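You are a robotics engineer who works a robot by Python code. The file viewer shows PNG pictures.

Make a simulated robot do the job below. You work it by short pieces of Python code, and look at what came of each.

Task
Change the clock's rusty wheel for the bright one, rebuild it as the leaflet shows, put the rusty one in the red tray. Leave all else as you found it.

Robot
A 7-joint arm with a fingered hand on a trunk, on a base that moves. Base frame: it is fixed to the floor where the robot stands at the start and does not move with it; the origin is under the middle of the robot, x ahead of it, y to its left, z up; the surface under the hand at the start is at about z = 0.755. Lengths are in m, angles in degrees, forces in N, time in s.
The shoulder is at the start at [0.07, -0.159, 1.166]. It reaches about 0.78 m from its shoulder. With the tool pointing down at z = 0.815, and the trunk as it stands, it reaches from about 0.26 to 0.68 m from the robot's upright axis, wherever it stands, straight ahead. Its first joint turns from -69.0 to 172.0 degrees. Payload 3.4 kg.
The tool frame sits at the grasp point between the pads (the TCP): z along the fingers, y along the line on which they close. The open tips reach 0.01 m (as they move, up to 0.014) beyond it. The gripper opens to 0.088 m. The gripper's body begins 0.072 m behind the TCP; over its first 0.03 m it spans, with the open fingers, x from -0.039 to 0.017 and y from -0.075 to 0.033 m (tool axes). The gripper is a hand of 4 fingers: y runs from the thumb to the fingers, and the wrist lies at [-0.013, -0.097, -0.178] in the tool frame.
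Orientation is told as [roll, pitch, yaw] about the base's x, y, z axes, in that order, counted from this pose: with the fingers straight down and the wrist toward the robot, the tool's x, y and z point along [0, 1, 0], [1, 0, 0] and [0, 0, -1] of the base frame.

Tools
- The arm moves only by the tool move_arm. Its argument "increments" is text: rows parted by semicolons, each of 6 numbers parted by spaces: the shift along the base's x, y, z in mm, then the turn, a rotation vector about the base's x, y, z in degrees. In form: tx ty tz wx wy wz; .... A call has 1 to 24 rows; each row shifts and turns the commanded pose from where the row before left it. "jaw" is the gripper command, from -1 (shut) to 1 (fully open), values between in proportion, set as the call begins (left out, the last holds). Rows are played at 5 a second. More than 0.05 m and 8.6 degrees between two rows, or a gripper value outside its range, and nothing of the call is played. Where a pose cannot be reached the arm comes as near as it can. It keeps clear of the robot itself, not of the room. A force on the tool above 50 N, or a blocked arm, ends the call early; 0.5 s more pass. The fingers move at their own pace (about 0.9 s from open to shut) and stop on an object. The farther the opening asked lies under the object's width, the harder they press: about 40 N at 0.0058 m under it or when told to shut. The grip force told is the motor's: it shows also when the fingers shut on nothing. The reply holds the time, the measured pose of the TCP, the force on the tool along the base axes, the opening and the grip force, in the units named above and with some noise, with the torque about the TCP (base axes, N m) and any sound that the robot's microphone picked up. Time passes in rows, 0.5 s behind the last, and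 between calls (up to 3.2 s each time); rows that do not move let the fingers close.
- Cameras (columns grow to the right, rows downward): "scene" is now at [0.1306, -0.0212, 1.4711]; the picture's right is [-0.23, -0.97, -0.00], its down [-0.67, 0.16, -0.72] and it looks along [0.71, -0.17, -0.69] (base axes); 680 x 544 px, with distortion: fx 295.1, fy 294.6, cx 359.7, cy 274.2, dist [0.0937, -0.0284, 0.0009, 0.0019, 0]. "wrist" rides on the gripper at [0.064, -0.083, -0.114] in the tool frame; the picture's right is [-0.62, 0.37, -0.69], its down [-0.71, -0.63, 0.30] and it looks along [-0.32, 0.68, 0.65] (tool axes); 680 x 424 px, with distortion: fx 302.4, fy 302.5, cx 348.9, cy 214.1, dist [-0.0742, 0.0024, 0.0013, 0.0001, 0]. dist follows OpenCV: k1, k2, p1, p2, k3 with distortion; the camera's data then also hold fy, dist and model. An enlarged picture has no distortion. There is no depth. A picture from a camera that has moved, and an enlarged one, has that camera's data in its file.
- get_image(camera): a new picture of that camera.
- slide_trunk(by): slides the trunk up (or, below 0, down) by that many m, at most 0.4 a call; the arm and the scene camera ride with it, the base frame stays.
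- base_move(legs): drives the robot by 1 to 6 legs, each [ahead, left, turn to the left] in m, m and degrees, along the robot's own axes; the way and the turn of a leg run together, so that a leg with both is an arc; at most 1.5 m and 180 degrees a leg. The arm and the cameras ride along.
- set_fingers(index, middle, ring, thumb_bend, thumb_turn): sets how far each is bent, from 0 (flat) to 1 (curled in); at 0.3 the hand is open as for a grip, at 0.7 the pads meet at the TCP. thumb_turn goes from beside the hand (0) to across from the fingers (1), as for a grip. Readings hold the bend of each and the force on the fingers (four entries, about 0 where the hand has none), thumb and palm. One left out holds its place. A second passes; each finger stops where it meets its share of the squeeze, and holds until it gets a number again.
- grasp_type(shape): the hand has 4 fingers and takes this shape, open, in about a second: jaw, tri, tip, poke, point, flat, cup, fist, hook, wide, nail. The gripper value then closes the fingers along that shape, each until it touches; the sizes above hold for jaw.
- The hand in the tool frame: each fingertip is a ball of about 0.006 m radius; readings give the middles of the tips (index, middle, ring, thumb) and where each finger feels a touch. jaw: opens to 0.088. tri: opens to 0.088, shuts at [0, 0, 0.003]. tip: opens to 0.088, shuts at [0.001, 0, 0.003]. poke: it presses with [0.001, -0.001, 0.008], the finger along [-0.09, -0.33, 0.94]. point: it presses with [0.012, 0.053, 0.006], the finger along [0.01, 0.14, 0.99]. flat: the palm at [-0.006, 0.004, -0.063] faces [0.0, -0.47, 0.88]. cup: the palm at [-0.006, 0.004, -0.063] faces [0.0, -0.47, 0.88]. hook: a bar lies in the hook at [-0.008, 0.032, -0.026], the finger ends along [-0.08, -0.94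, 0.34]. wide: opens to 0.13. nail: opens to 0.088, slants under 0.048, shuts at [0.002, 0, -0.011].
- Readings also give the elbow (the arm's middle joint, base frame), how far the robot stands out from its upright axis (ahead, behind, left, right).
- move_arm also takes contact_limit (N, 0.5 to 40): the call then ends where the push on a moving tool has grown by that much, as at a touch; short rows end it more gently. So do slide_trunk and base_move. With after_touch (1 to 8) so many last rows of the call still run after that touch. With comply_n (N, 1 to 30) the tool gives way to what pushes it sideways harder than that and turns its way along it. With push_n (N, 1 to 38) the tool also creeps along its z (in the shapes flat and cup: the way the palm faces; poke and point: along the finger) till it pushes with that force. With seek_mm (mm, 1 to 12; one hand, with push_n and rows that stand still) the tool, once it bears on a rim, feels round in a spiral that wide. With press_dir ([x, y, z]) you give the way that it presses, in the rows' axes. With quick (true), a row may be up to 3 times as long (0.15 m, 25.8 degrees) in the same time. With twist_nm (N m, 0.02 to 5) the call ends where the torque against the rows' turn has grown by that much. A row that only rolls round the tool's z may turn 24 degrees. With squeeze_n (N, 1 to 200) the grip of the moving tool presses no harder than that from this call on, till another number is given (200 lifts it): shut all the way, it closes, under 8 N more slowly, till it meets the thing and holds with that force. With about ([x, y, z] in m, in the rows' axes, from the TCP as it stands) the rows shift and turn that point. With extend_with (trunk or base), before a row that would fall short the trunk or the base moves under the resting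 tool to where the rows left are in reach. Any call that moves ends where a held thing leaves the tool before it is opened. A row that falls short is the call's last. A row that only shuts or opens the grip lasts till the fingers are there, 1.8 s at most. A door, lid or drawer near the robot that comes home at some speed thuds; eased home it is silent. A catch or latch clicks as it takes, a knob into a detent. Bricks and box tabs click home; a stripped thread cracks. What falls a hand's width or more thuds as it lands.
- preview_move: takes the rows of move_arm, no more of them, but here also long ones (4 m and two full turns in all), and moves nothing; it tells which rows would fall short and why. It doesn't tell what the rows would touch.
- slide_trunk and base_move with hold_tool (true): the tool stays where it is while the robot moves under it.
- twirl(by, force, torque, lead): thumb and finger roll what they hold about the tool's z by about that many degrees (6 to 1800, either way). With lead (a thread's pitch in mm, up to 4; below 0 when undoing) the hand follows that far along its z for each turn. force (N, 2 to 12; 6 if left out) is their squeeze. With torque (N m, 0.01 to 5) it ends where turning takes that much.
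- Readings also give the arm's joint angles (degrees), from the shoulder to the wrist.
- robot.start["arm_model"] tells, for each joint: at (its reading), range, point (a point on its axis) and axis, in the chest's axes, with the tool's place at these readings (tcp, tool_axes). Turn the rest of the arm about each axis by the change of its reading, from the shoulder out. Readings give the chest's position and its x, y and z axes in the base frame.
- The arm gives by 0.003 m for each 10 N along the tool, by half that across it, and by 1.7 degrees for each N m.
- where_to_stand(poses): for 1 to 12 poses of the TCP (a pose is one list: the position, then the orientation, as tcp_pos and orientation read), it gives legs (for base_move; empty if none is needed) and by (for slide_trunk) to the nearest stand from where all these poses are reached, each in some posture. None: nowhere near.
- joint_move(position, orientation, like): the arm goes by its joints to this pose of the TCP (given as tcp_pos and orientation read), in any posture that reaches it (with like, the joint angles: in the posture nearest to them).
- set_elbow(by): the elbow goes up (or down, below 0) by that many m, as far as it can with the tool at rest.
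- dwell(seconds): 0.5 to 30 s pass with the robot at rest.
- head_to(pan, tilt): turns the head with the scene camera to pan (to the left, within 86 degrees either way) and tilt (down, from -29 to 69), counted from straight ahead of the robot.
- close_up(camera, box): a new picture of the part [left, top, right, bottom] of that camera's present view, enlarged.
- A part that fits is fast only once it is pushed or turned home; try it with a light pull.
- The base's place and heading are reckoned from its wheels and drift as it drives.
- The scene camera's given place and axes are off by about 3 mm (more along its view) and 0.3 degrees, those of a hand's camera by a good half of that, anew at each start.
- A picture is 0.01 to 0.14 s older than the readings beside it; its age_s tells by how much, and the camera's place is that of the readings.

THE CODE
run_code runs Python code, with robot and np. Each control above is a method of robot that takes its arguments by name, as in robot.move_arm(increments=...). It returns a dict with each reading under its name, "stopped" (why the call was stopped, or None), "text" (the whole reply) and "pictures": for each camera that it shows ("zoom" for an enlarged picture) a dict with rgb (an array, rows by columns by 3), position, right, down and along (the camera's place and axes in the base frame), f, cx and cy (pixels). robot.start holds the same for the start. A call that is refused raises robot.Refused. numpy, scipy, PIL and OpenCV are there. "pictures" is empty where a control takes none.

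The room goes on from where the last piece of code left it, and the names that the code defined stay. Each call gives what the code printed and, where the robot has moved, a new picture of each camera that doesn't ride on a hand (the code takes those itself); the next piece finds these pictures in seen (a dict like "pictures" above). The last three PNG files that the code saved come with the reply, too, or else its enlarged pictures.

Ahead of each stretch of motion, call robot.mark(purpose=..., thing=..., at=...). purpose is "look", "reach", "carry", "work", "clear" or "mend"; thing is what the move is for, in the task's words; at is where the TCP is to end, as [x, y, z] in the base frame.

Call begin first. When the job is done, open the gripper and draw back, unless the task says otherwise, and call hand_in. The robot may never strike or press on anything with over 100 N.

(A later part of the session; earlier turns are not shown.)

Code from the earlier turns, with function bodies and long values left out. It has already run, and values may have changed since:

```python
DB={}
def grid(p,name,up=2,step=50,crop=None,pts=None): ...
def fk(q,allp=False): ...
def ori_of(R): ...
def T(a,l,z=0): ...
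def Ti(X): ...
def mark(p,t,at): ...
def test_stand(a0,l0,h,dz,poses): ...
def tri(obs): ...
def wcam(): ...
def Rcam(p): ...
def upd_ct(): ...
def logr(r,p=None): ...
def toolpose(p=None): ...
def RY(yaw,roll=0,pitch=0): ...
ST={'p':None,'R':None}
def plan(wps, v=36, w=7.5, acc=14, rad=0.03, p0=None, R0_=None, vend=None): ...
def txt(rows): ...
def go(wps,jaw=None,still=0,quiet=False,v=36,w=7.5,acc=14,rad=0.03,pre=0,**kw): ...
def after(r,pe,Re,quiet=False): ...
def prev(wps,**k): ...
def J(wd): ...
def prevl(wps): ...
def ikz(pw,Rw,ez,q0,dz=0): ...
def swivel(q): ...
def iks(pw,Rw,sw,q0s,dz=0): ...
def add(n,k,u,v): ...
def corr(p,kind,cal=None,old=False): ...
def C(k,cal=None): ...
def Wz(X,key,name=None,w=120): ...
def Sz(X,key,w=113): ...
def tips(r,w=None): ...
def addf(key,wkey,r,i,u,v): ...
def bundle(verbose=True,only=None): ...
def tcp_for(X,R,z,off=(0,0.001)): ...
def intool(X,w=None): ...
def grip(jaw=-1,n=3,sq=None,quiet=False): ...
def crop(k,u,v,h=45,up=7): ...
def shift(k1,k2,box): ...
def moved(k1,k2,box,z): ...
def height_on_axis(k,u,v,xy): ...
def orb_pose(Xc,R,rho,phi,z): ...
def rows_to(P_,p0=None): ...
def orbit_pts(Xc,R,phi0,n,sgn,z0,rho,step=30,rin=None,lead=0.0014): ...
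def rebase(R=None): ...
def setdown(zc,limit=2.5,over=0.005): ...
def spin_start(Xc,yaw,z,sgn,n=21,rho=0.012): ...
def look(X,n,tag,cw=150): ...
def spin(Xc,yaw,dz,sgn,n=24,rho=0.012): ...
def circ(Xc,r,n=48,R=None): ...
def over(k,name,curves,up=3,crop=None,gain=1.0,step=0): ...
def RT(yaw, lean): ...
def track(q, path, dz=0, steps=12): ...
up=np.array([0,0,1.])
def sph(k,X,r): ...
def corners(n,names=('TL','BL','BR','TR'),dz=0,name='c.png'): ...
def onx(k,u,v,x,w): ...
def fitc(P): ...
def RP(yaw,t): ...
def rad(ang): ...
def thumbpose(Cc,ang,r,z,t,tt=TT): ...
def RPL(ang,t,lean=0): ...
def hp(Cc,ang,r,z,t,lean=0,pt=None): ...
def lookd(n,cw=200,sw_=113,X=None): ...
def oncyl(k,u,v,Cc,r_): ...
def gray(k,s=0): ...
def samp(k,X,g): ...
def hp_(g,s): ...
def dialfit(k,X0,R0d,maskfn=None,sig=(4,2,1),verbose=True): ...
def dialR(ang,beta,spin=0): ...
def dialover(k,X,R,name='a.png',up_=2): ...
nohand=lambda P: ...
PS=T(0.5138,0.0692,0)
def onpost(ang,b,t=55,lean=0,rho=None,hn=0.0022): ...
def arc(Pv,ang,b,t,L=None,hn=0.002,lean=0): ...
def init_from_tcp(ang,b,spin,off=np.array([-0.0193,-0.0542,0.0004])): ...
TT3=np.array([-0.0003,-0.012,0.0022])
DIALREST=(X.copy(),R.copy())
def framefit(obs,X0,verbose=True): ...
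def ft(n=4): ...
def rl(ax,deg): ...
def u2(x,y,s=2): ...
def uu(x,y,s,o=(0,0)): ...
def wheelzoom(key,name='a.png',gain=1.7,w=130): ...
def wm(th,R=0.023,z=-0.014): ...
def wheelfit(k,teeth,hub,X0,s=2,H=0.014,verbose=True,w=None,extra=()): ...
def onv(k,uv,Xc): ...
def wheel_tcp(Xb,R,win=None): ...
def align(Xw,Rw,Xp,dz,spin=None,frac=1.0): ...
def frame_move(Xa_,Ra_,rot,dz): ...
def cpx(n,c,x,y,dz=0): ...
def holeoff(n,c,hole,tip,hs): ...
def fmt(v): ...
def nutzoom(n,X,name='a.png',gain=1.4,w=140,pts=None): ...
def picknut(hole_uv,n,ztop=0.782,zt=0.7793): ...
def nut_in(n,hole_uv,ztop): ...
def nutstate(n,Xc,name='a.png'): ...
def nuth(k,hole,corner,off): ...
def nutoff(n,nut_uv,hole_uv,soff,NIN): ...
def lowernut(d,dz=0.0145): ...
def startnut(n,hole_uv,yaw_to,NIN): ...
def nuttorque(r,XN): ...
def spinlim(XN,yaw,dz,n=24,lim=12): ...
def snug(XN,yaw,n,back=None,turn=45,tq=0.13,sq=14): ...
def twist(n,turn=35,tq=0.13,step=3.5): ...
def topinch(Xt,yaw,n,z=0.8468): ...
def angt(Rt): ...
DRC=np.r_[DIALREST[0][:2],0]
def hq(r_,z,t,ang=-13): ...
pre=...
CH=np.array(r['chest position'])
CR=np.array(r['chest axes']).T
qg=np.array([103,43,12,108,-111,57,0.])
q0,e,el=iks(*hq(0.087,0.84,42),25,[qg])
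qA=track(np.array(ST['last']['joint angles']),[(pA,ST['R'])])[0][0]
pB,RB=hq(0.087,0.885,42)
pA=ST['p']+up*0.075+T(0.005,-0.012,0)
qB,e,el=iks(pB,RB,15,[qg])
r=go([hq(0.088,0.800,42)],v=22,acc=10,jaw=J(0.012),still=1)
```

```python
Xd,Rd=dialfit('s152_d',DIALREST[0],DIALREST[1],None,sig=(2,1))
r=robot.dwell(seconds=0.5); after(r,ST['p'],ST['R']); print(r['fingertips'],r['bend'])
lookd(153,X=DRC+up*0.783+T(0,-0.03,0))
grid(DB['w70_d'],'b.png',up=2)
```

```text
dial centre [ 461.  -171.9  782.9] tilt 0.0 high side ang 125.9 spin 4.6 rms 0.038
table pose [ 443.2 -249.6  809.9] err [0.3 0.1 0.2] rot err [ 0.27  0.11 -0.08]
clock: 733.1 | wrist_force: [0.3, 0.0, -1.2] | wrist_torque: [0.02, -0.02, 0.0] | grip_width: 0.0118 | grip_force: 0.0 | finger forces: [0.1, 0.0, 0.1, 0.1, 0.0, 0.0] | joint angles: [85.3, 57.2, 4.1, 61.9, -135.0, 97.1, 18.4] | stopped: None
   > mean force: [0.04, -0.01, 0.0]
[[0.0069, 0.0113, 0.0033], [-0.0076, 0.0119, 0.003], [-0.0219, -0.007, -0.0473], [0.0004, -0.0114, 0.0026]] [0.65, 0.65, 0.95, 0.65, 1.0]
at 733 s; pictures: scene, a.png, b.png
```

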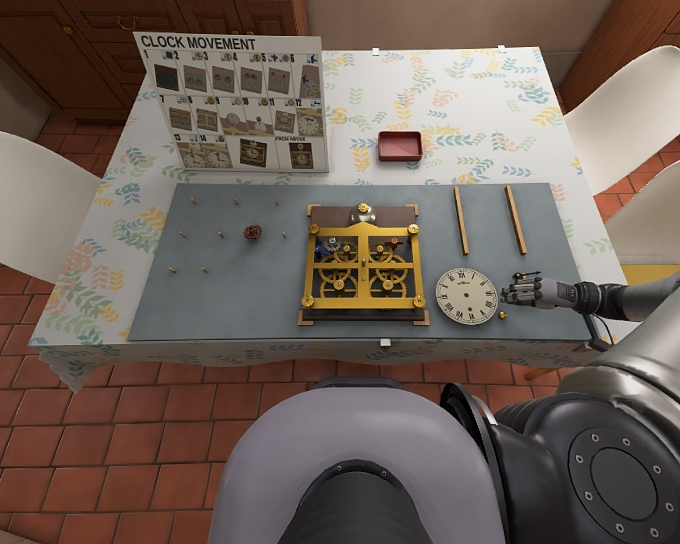

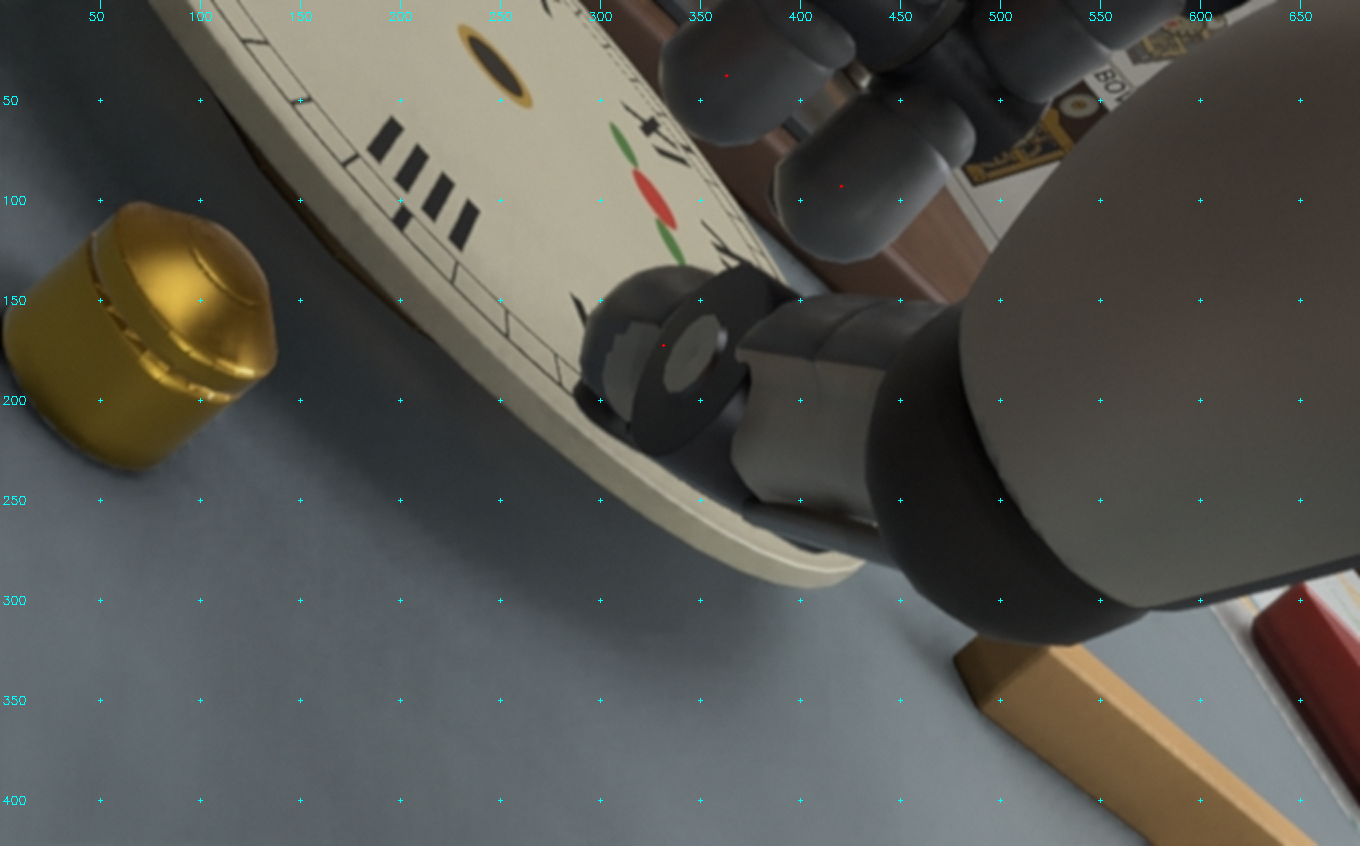

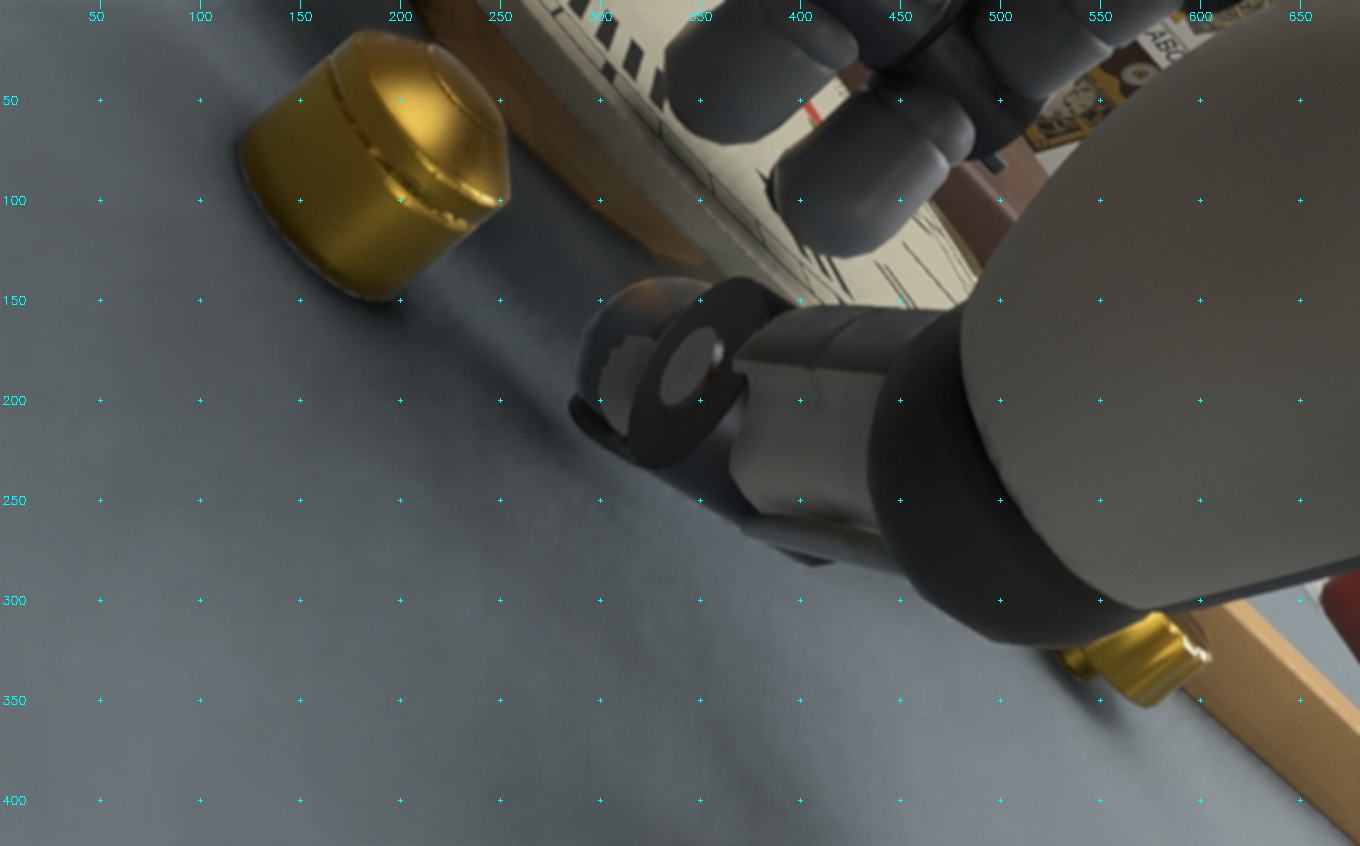

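```python
DRC=T(0.4612,-0.1715,0)
wps=[hq(0.085,0.7758,41.5),hq(0.059,0.7758,41.5)]
r=go(wps,v=5,acc=4,rad=0.005,still=1,contact_limit=3.5); print(r.get('touch'),r['fingertips'],[fmt(t) for t in tips(r)])
lookd(154,X=DRC+up*0.783+T(0,-0.03,0))
Xd,Rd=dialfit('s154_d',DIALREST[0],DIALREST[1],nohand,sig=(4,2,1))
```

```text
table pose [ 450.2 -223.5  784.6] err [ 0.9 -1.9 -0.8] rot err [ 0.37  0.08 -0.13]
clock: 735.7 | wrist_force: [-0.3, -0.4, -0.9] | wrist_torque: [0.03, -0.02, 0.06] | grip_width: 0.0127 | grip_force: 0.0 | finger forces: [0.0, 0.3, 0.0, 0.1, 0.7, 0.1] | joint angles: [81.7, 54.7, 7.6, 63.5, -133.4, 92.8, 16.7] | stopped: None
   > touch: [-, -, -, [0.0003, -0.0111, -0.0046]]
   > joints allow a turn about the tool's z of: [330.0, -200.0]
[None, None, None, [0.0003, -0.0111, -0.0046]] [[0.0069, 0.0113, 0.0033], [-0.0076, 0.0119, 0.003], [-0.0219, -0.007, -0.0473], [-0.0006, -0.0137, 0.0025]] [array([ 445.9, -211.5,  789.7]), array([ 460.1, -214.6,  790.3]), array([ 463.3, -264.2,  815.1]), array([ 448.8, -231.9,  773.6])]
dial centre [ 462.2 -166.6  783.5] tilt 1.0 high side ang -13.3 spin 4.8 rms 0.038
at 736 s; pictures: scene, a.png, b.png
```

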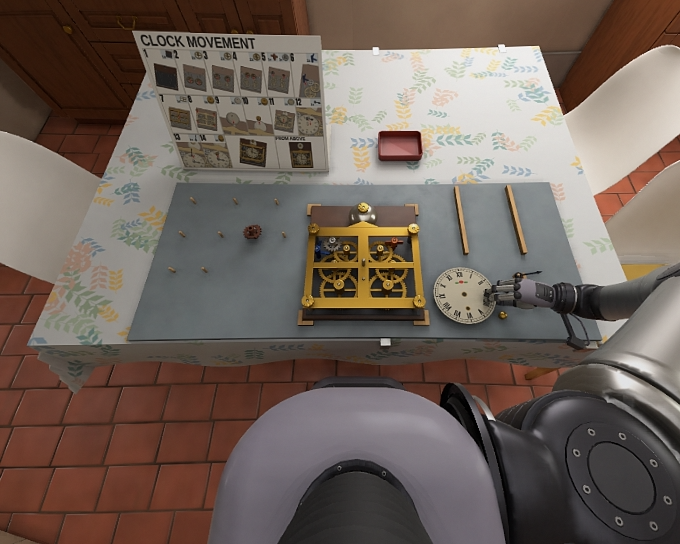

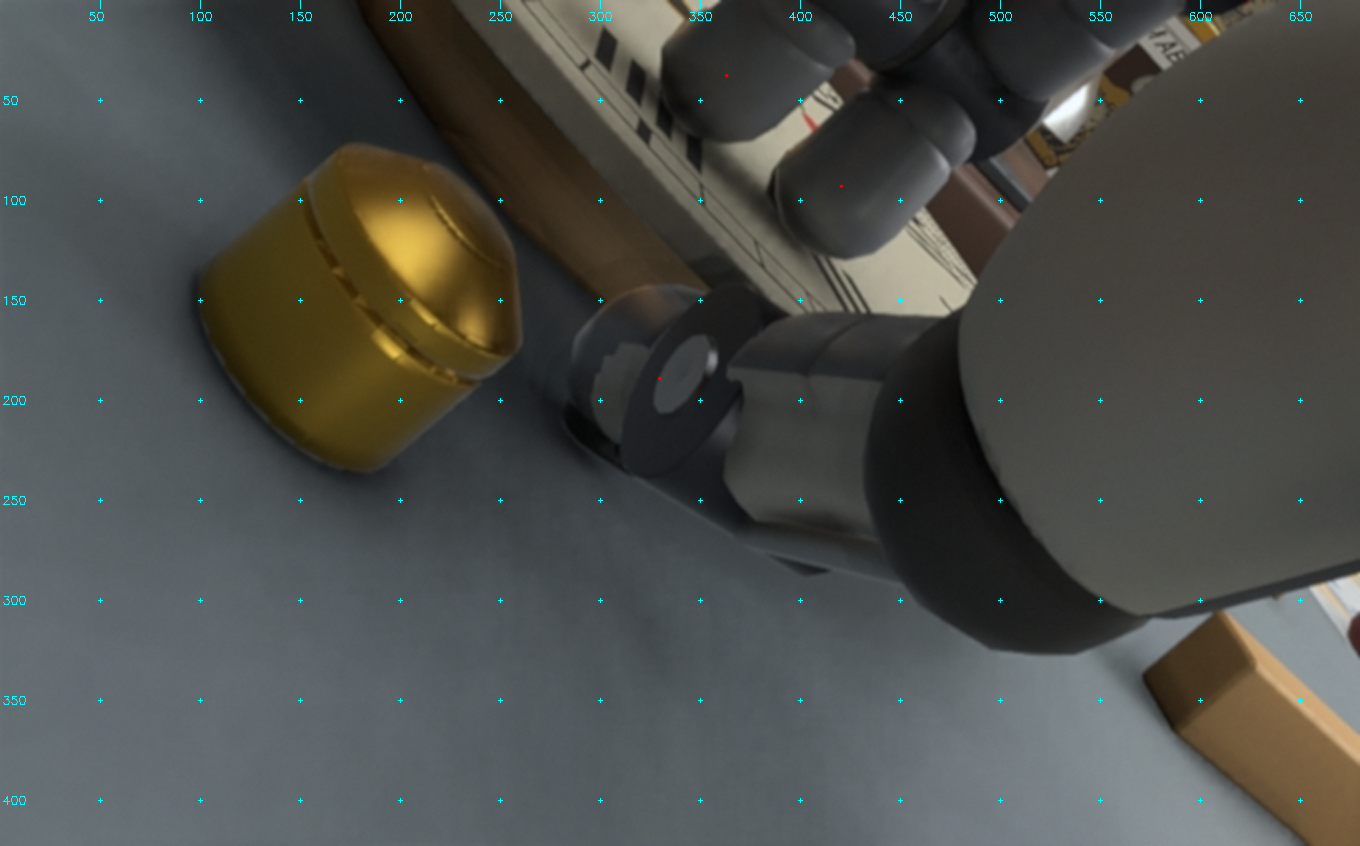

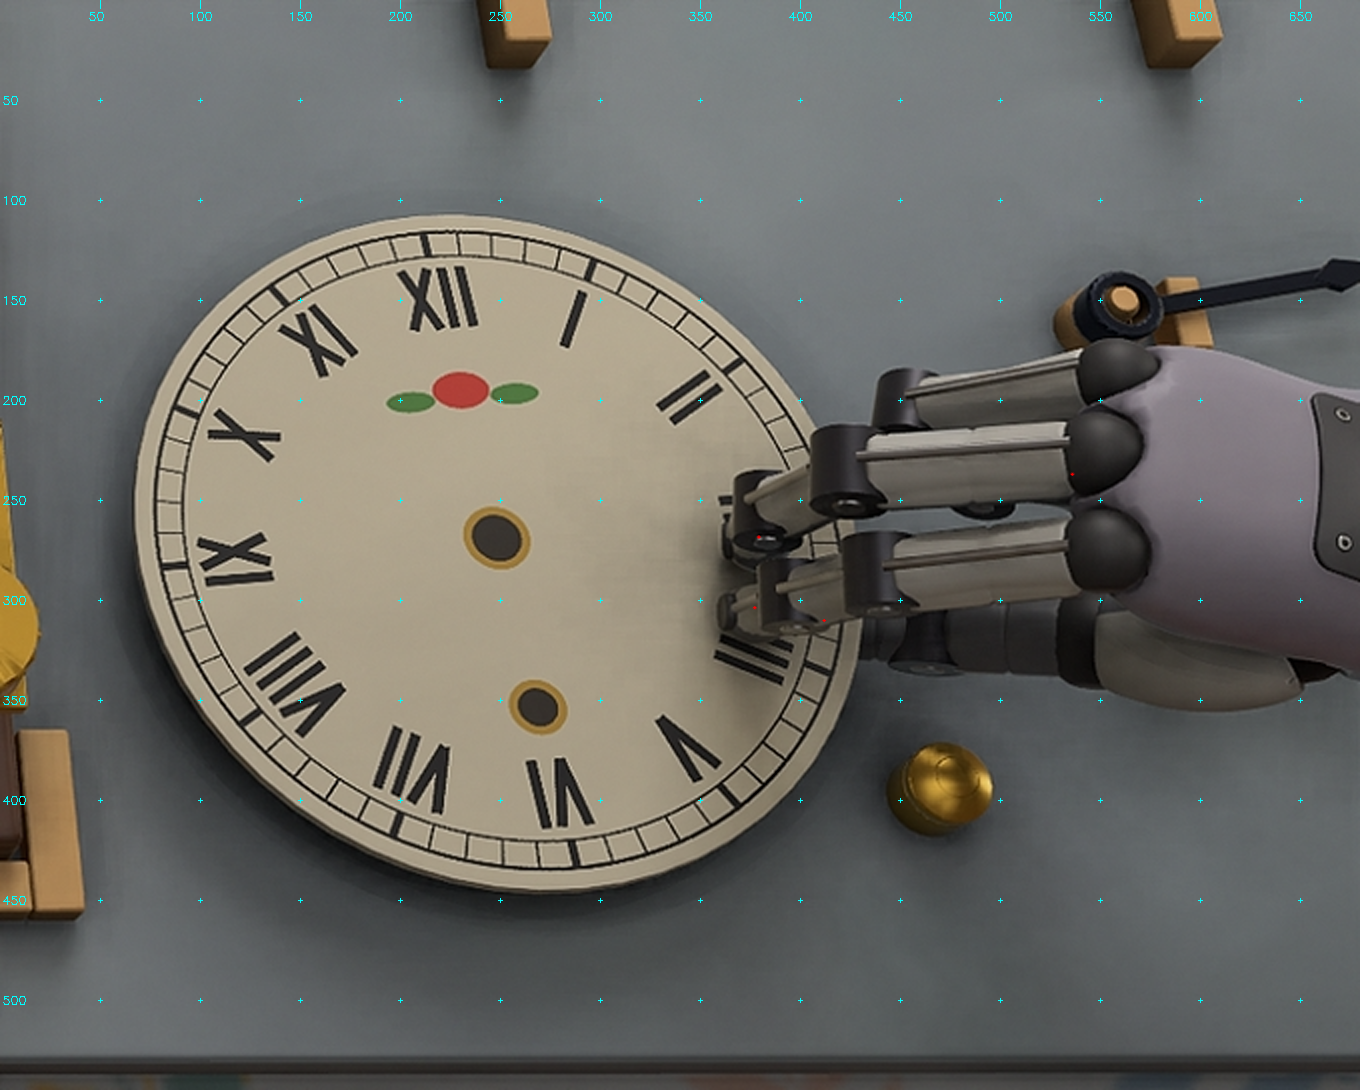

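```python
AN=-13; rd=rad(AN)
E_=T(0.4595,-0.1745,0.7815)-rd*0.029; PVR3=np.r_[E_[:2],0.768]-rd*0.0471
TT4=np.array([-0.0003,-0.0142,0.0024])
def thumbpose(piv,s,b,t,ang=AN):
    u=rad(ang)*np.cos(np.radians(b))+up*np.sin(np.radians(b)); n=-rad(ang)*np.sin(np.radians(b))+up*np.cos(np.radians(b)); R=RPL(ang,t)
    return piv+u*s-n*0.0065-R@TT4,R
lat=T(0.4622,-0.1666,0)-T(0.4595,-0.1745,0); lat=lat-rd*(lat@rd); print(fmt(lat))
E_=E_+lat; PVR3=PVR3+lat
wps=[thumbpose(E_,0.0207+0.066,6,44),thumbpose(E_,0.0207+0.0645,11,47),thumbpose(E_,0.0207+0.063,16,49.5),thumbpose(PVR3,0.0697+0.061,24,50),thumbpose(PVR3,0.0697+0.058,33,48)]
print(fmt(thumbpose(E_,0.0207+0.0667,1,41.5)[0]),fmt(ST['p']),[fmt(w[0]) for w in wps])
mark('work','dial',wps[-1][0])
r=go(wps,v=6,w=2.5,acc=3,rad=0.01,still=1); print(r.get('touch'),r['fingertips'],[fmt(t) for t in tips(r)])
lookd(155,X=DRC+up*0.80+T(0,-0.01,0))
X0=PVR3+(rd*np.cos(np.radians(32))+up*np.sin(np.radians(32)))*0.0697+up*0.002
Xd,Rd=dialfit('s155_d',X0,dialR(AN,32,4.8),nohand,sig=(6,4,2,1)); print('TCP in dial',(Rd.T@(toolpose(ST['w'])[0]-Xd)*1000).round(1),[(Rd.T@(t-Xd)*1000).round(1) for t in tips(r)])
```

```text
[ 0.8 -0.2  0. ]
[ 448.9 -222.8  787.7] [ 449.3 -221.6  785.4] [array([ 448.9, -222.7,  795.7]), array([ 449.3, -221.3,  803.4]), array([ 449.7, -219.3,  810.7]), array([ 451.3, -212.3,  827.6]), array([ 454. , -200.8,  844.3])]
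table pose [ 454.2 -202.5  844. ] err [ 0.2 -1.8 -0.2] rot err [ 0.22 -0.23 -0.21]
clock: 738.9 | wrist_force: [0.0, -0.7, -1.9] | wrist_torque: [0.02, -0.01, 0.01] | grip_width: 0.0105 | grip_force: 0.0 | finger forces: [0.0, 0.1, 0.0, 0.0, 0.9, 0.0] | joint angles: [97.4, 59.5, 2.6, 75.9, -137.8, 92.2, 18.6] | stopped: None
   > touch: [-, -, -, [-0.0005, -0.007, 0.0027]]
   > joints allow a turn about the tool's z of: [340.0, -200.0]
[None, None, None, [-0.0005, -0.007, 0.0027]] [[0.0069, 0.0113, 0.0033], [-0.0076, 0.0119, 0.003], [-0.0219, -0.007, -0.0473], [-0.0003, -0.013, 0.002]] [array([ 449.8, -191.2,  850.3]), array([ 463.9, -194.4,  850.9]), array([ 466.3, -246.4,  870.3]), array([ 452.9, -209.6,  833. ])]
dial centre [ 465.1 -151.8  806.3] tilt 31.9 high side ang -11.2 spin 5.0 rms 0.047
TCP in dial [-18.7 -61.2   4.6] [array([-23.5, -54.2,  15.3]), array([ -9.8, -58.9,  15.7]), array([ -12.7, -113.5,    5.4]), array([-18.7, -61.5,  -8.6])]
at 739 s; pictures: scene, a.png, b.png
```

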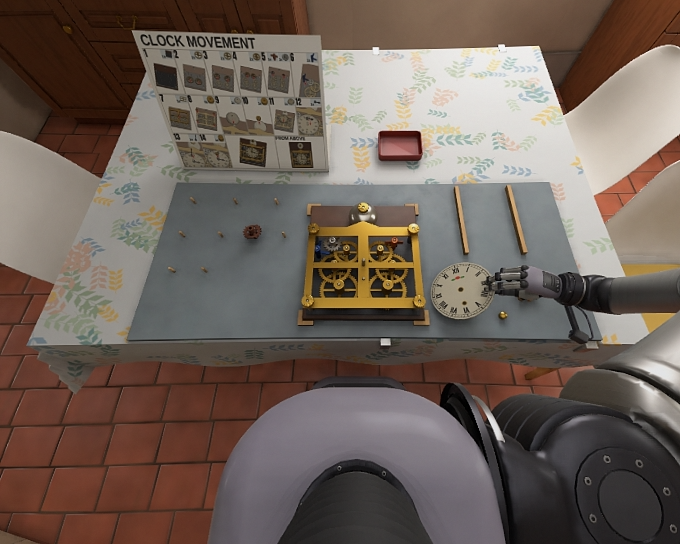

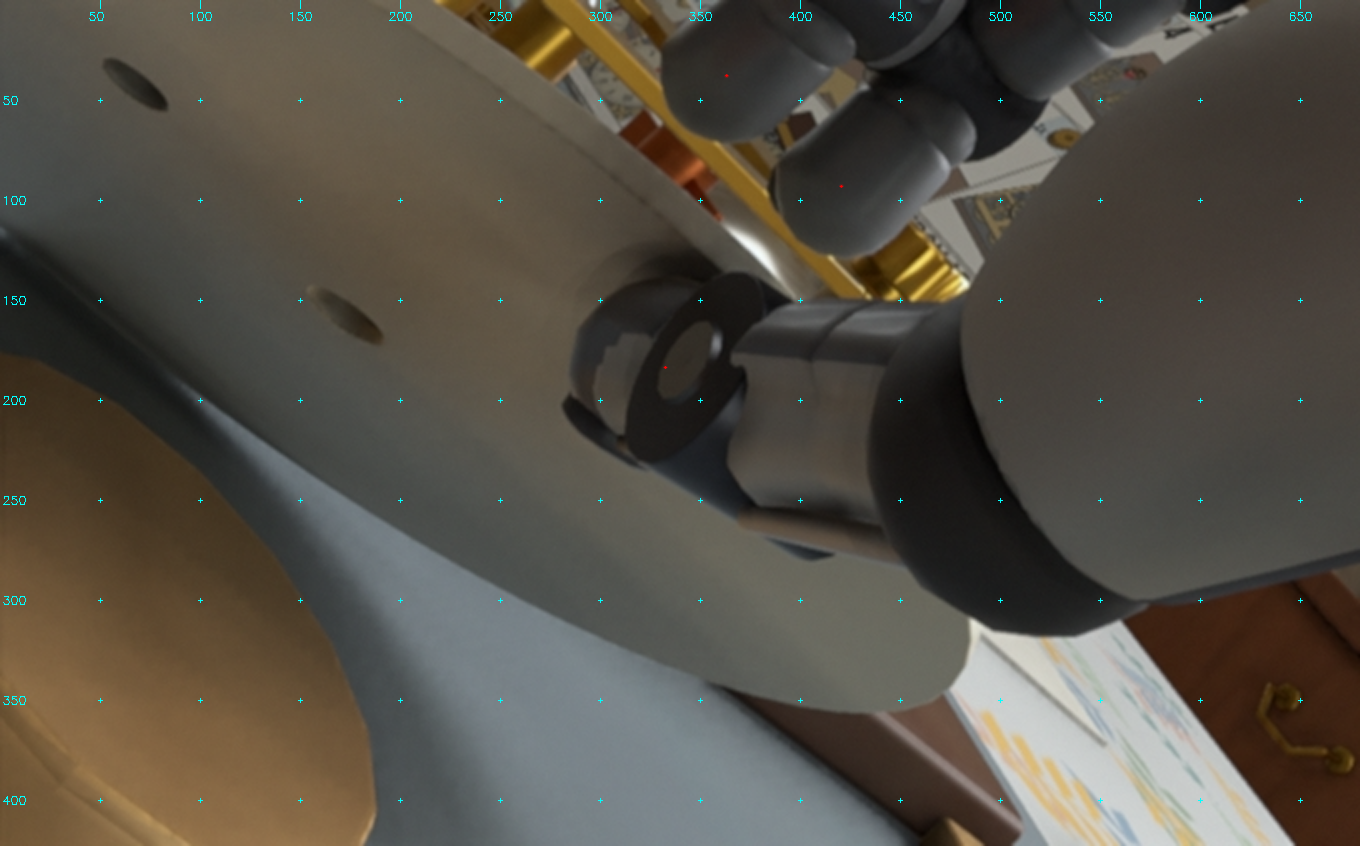

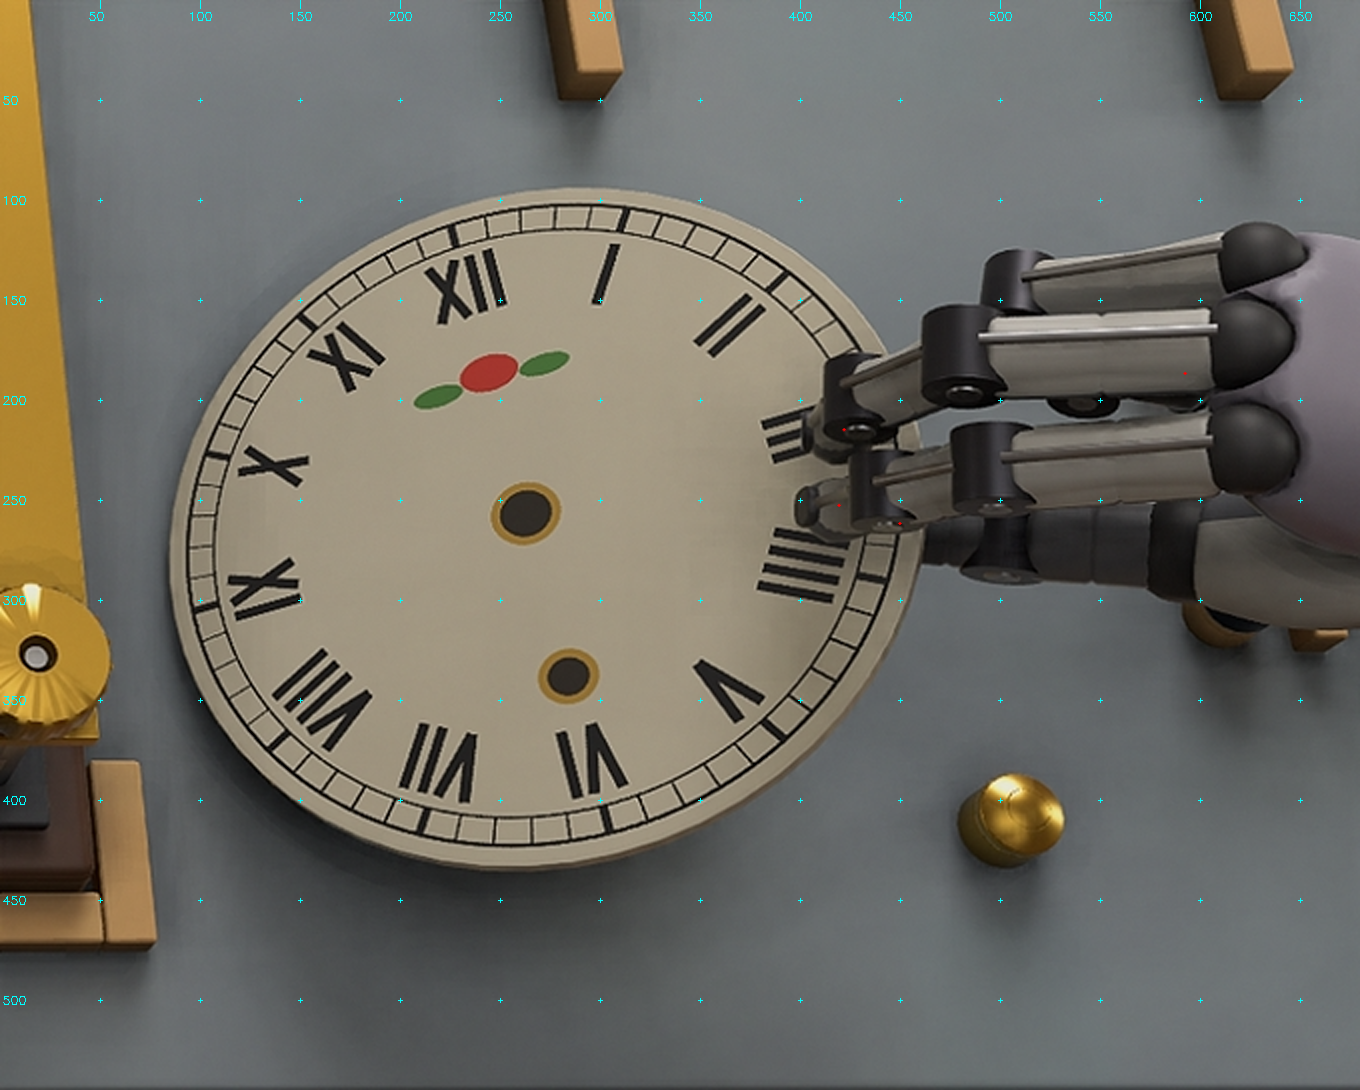

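```python
def lowpoint(Xd,Rd):
    n=Rd[:,2]; d=-(up-n*n[2]); d/=np.linalg.norm(d); return Xd+d*0.0697-n*0.002
pv=lowpoint(Xd,Rd); print(fmt(pv)); pv[2]=0.768
tp,Rt=toolpose(ST['w']); th_=tips(ST['last'])[3]; v_=Ti(th_-pv); AN2=np.degrees(np.arctan2(v_[0],-v_[1])); print(AN2)
err=tp-ST['p']
TT4=np.array([-0.0003,-0.013,0.0022])
print(fmt(thumbpose(pv,0.0697+0.0643,31.9,48,AN2)[0]),fmt(tp))
wps=[thumbpose(pv,0.0697+rho,b,t,AN2) for rho,b,t in ((0.0638,41,44),(0.062,50,40),(0.0585,57,36.5),(0.0555,61,35))]
wps=[(p_-err,R_) for p_,R_ in wps]
r=go(wps,v=8,w=2.5,acc=3,rad=0.01,still=1); print(r.get('touch'),r['fingertips'])
lookd(156,X=DRC+up*0.83+T(0,0.03,0))
X0=pv+(rad(AN2)*np.cos(np.radians(61))+up*np.sin(np.radians(61)))*0.0697
Xd,Rd=dialfit('s156_d',X0,dialR(AN2,61,5),nohand,sig=(6,4,2,1)); print('TCP in dial',(Rd.T@(toolpose(ST['w'])[0]-Xd)*1000).round(1),[(Rd.T@(t-Xd)*1000).round(1) for t in tips(r)],fmt(lowpoint(Xd,Rd)))
```

```text
[476.4 -94.8 767.7]
-11.573275001271622
[ 454.  -202.6  844.4] [ 454.2 -202.5  844. ]
table pose [ 463.5 -148.6  884.3] err [-1.   0.2  0.5] rot err [0.03 0.12 0.06]
clock: 741.4 | wrist_force: [-0.5, 0.2, -0.5] | wrist_torque: [0.02, 0.02, -0.05] | grip_width: 0.0117 | grip_force: 0.1 | finger forces: [0.0, 0.0, 0.0, 0.0, 0.5, 0.0] | joint angles: [127.1, 52.6, -14.5, 100.2, -139.3, 69.7, 20.5] | stopped: None
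   > touch: [-, -, -, [0.0002, -0.0069, 0.0031]]
   > joints allow a turn about the tool's z of: [350.0, -220.0]
[None, None, None, [0.0002, -0.0069, 0.0031]] [[0.0069, 0.0113, 0.0033], [-0.0076, 0.0119, 0.003], [-0.0219, -0.007, -0.0473], [-0.0003, -0.013, 0.002]]
dial centre [ 471.1 -124.1  828.6] tilt 60.7 high side ang -11.2 spin 5.0 rms 0.074
TCP in dial [-19.6 -57.9   5.1] [array([-25.6, -53.9,  16.7]), array([-11.8, -58.3,  17.2]), array([ -11.7, -108.5,   -6.7]), array([-18.5, -54.8,  -7.7])] [477.4 -92.4 766.9]
at 741 s; pictures: scene, a.png, b.png
```

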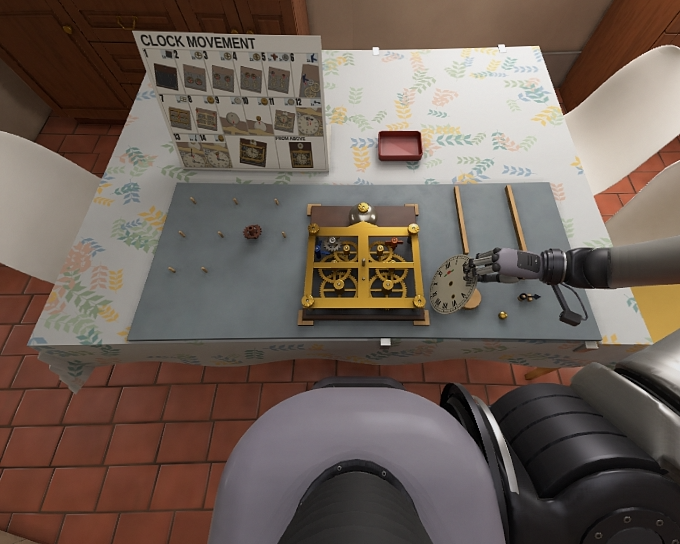

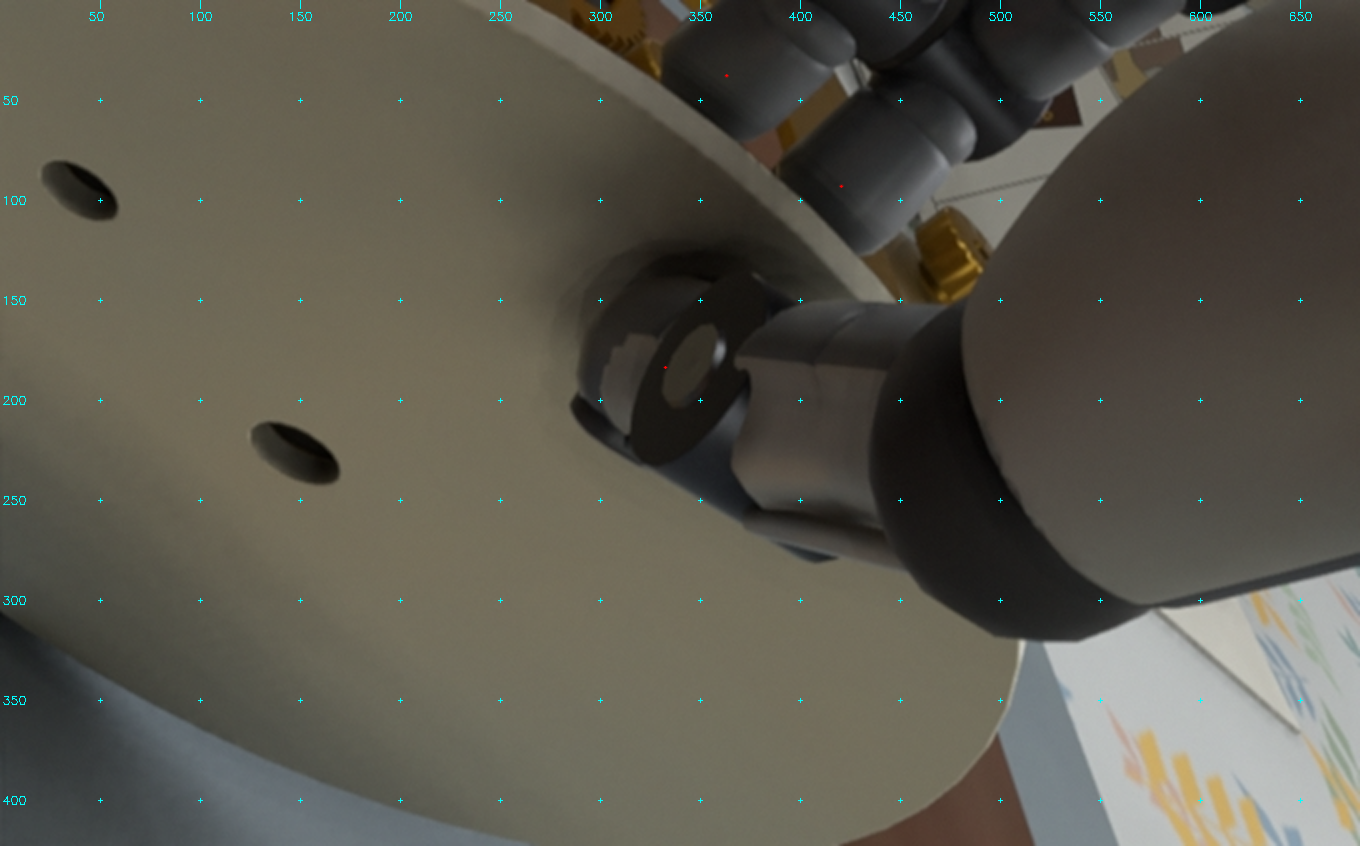

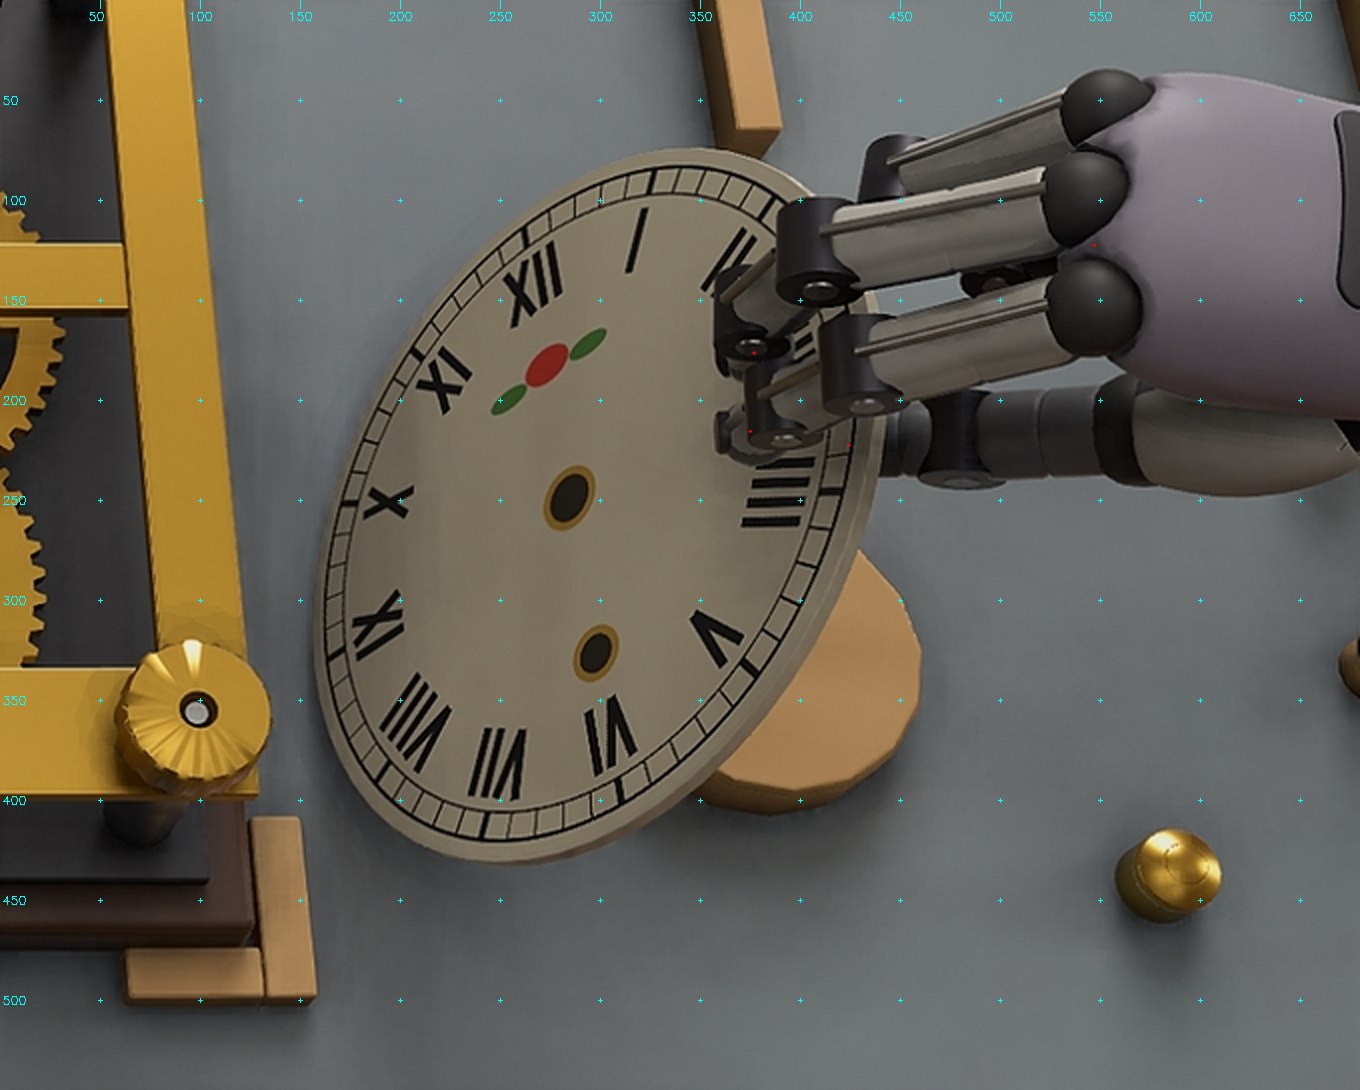

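```python
r=go([(ST['p']+ST['R'][:,2]*0.0025,None)],v=3,acc=3,quiet=True)
r=grip(-1,2,12); print(r.get('touch'))
pv=lowpoint(Xd,Rd); pv[2]=0.768
tp,Rt=toolpose(ST['w']); err=tp-ST['p']; L_=np.linalg.norm(tp-pv); print('L',L_,np.degrees(np.arcsin((tp-pv)[2]/L_)))
mark('carry','dial',hp(np.r_[PS[:2],0],-18,0.06,0.83,42,pt=TT3)[0])
p1,R1=arc(pv,AN2,69,35,L=L_)
r=go([(p1-err,R1),(p1-err+up*0.03+rad(AN2)*0.002,R1)],v=8,acc=4,rad=0.008,still=2); print(r.get('touch'),r['fingertips'])
lookd(157,X=DRC+up*0.86+T(0,0.04,0))
tp,Rt=toolpose(ST['w']); R0d=dialR(AN2,69.5,5); X0=tp-R0d@np.array([-0.0192,-0.056,0.0])
Xd,Rd=dialfit('s157_d',X0,R0d,nohand,sig=(6,4,2,1)); print('TCP in dial',(Rd.T@(tp-Xd)*1000).round(1),[(Rd.T@(t-Xd)*1000).round(1) for t in tips(r)],fmt(lowpoint(Xd,Rd)))
```

```text
table pose [ 464.2 -148.8  882.8] err [-0.6 -1.4  1. ] rot err [ 0.17  0.29 -0.05]
clock: 744.1 | wrist_force: [0.1, -0.3, -0.2] | wrist_torque: [0.03, 0.02, -0.01] | grip_width: 0.002 | grip_force: 11.5 | finger forces: [4.3, 4.1, 0.0, 0.1, 8.9, 0.0] | joint angles: [126.6, 52.5, -14.2, 100.1, -139.2, 69.5, 20.5] | stopped: None
   > mean force: [-0.36, -0.32, -0.05]
   > touch: [[0.0061, -0.0022, 0.0018], [-0.0071, -0.0031, 0.0012], -, [-0.0002, -0.005, 0.0026]]
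   > joints allow a turn about the tool's z of: [350.0, -220.0]
   tips [[0.0061, 0.0023, 0.0029], [-0.0069, 0.0012, 0.002], [-0.0207, -0.0056, -0.0526], [-0.0003, -0.0102, 0.003]]
[[0.0061, -0.0022, 0.0018], [-0.0071, -0.0031, 0.0012], None, [-0.0002, -0.005, 0.0026]]
L 0.12855474459175503 63.22447659207904
table pose [ 468.7 -136.5  918.1] err [ 0.1 -0.2  0.4] rot err [ 0.08  0.22 -0.  ]
clock: 746.1 | wrist_force: [-0.3, 0.8, -1.7] | wrist_torque: [-0.02, 0.02, -0.02] | grip_width: 0.0011 | grip_force: 12.3 | finger forces: [5.0, 4.5, 0.0, 0.0, 10.2, 0.0] | joint angles: [135.7, 49.6, -18.5, 105.6, -138.3, 68.5, 23.0] | stopped: None
   > mean force: [0.38, 0.12, -2.06]
   > touch: [[0.0076, -0.0019, 0.0017], [-0.0069, -0.0016, 0.0011], -, [0.0001, -0.0062, 0.0035]]
   > joints allow a turn about the tool's z of: [340.0, -220.0]
[[0.0076, -0.0019, 0.0017], [-0.0069, -0.0016, 0.0011], None, [0.0001, -0.0062, 0.0035]] [[0.0069, 0.0019, 0.0036], [-0.0074, 0.0013, 0.0025], [-0.0215, -0.0046, -0.0551], [-0.0003, -0.0102, 0.003]]
dial centre [450.1 -84.4 944.7] tilt 71.6 high side ang 11.3 spin 4.1 rms 0.215
TCP in dial [  7.    8.9 -60.3] [array([  1.6,  11.9, -55.2]), array([ 14.6,  10.9, -61.3]), array([ 19.8, -43.1, -85.8]), array([  4. ,  14.5, -68.8])] [446.2 -64.7 877.9]
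at 746 s; pictures: scene, a.png, b.png
```

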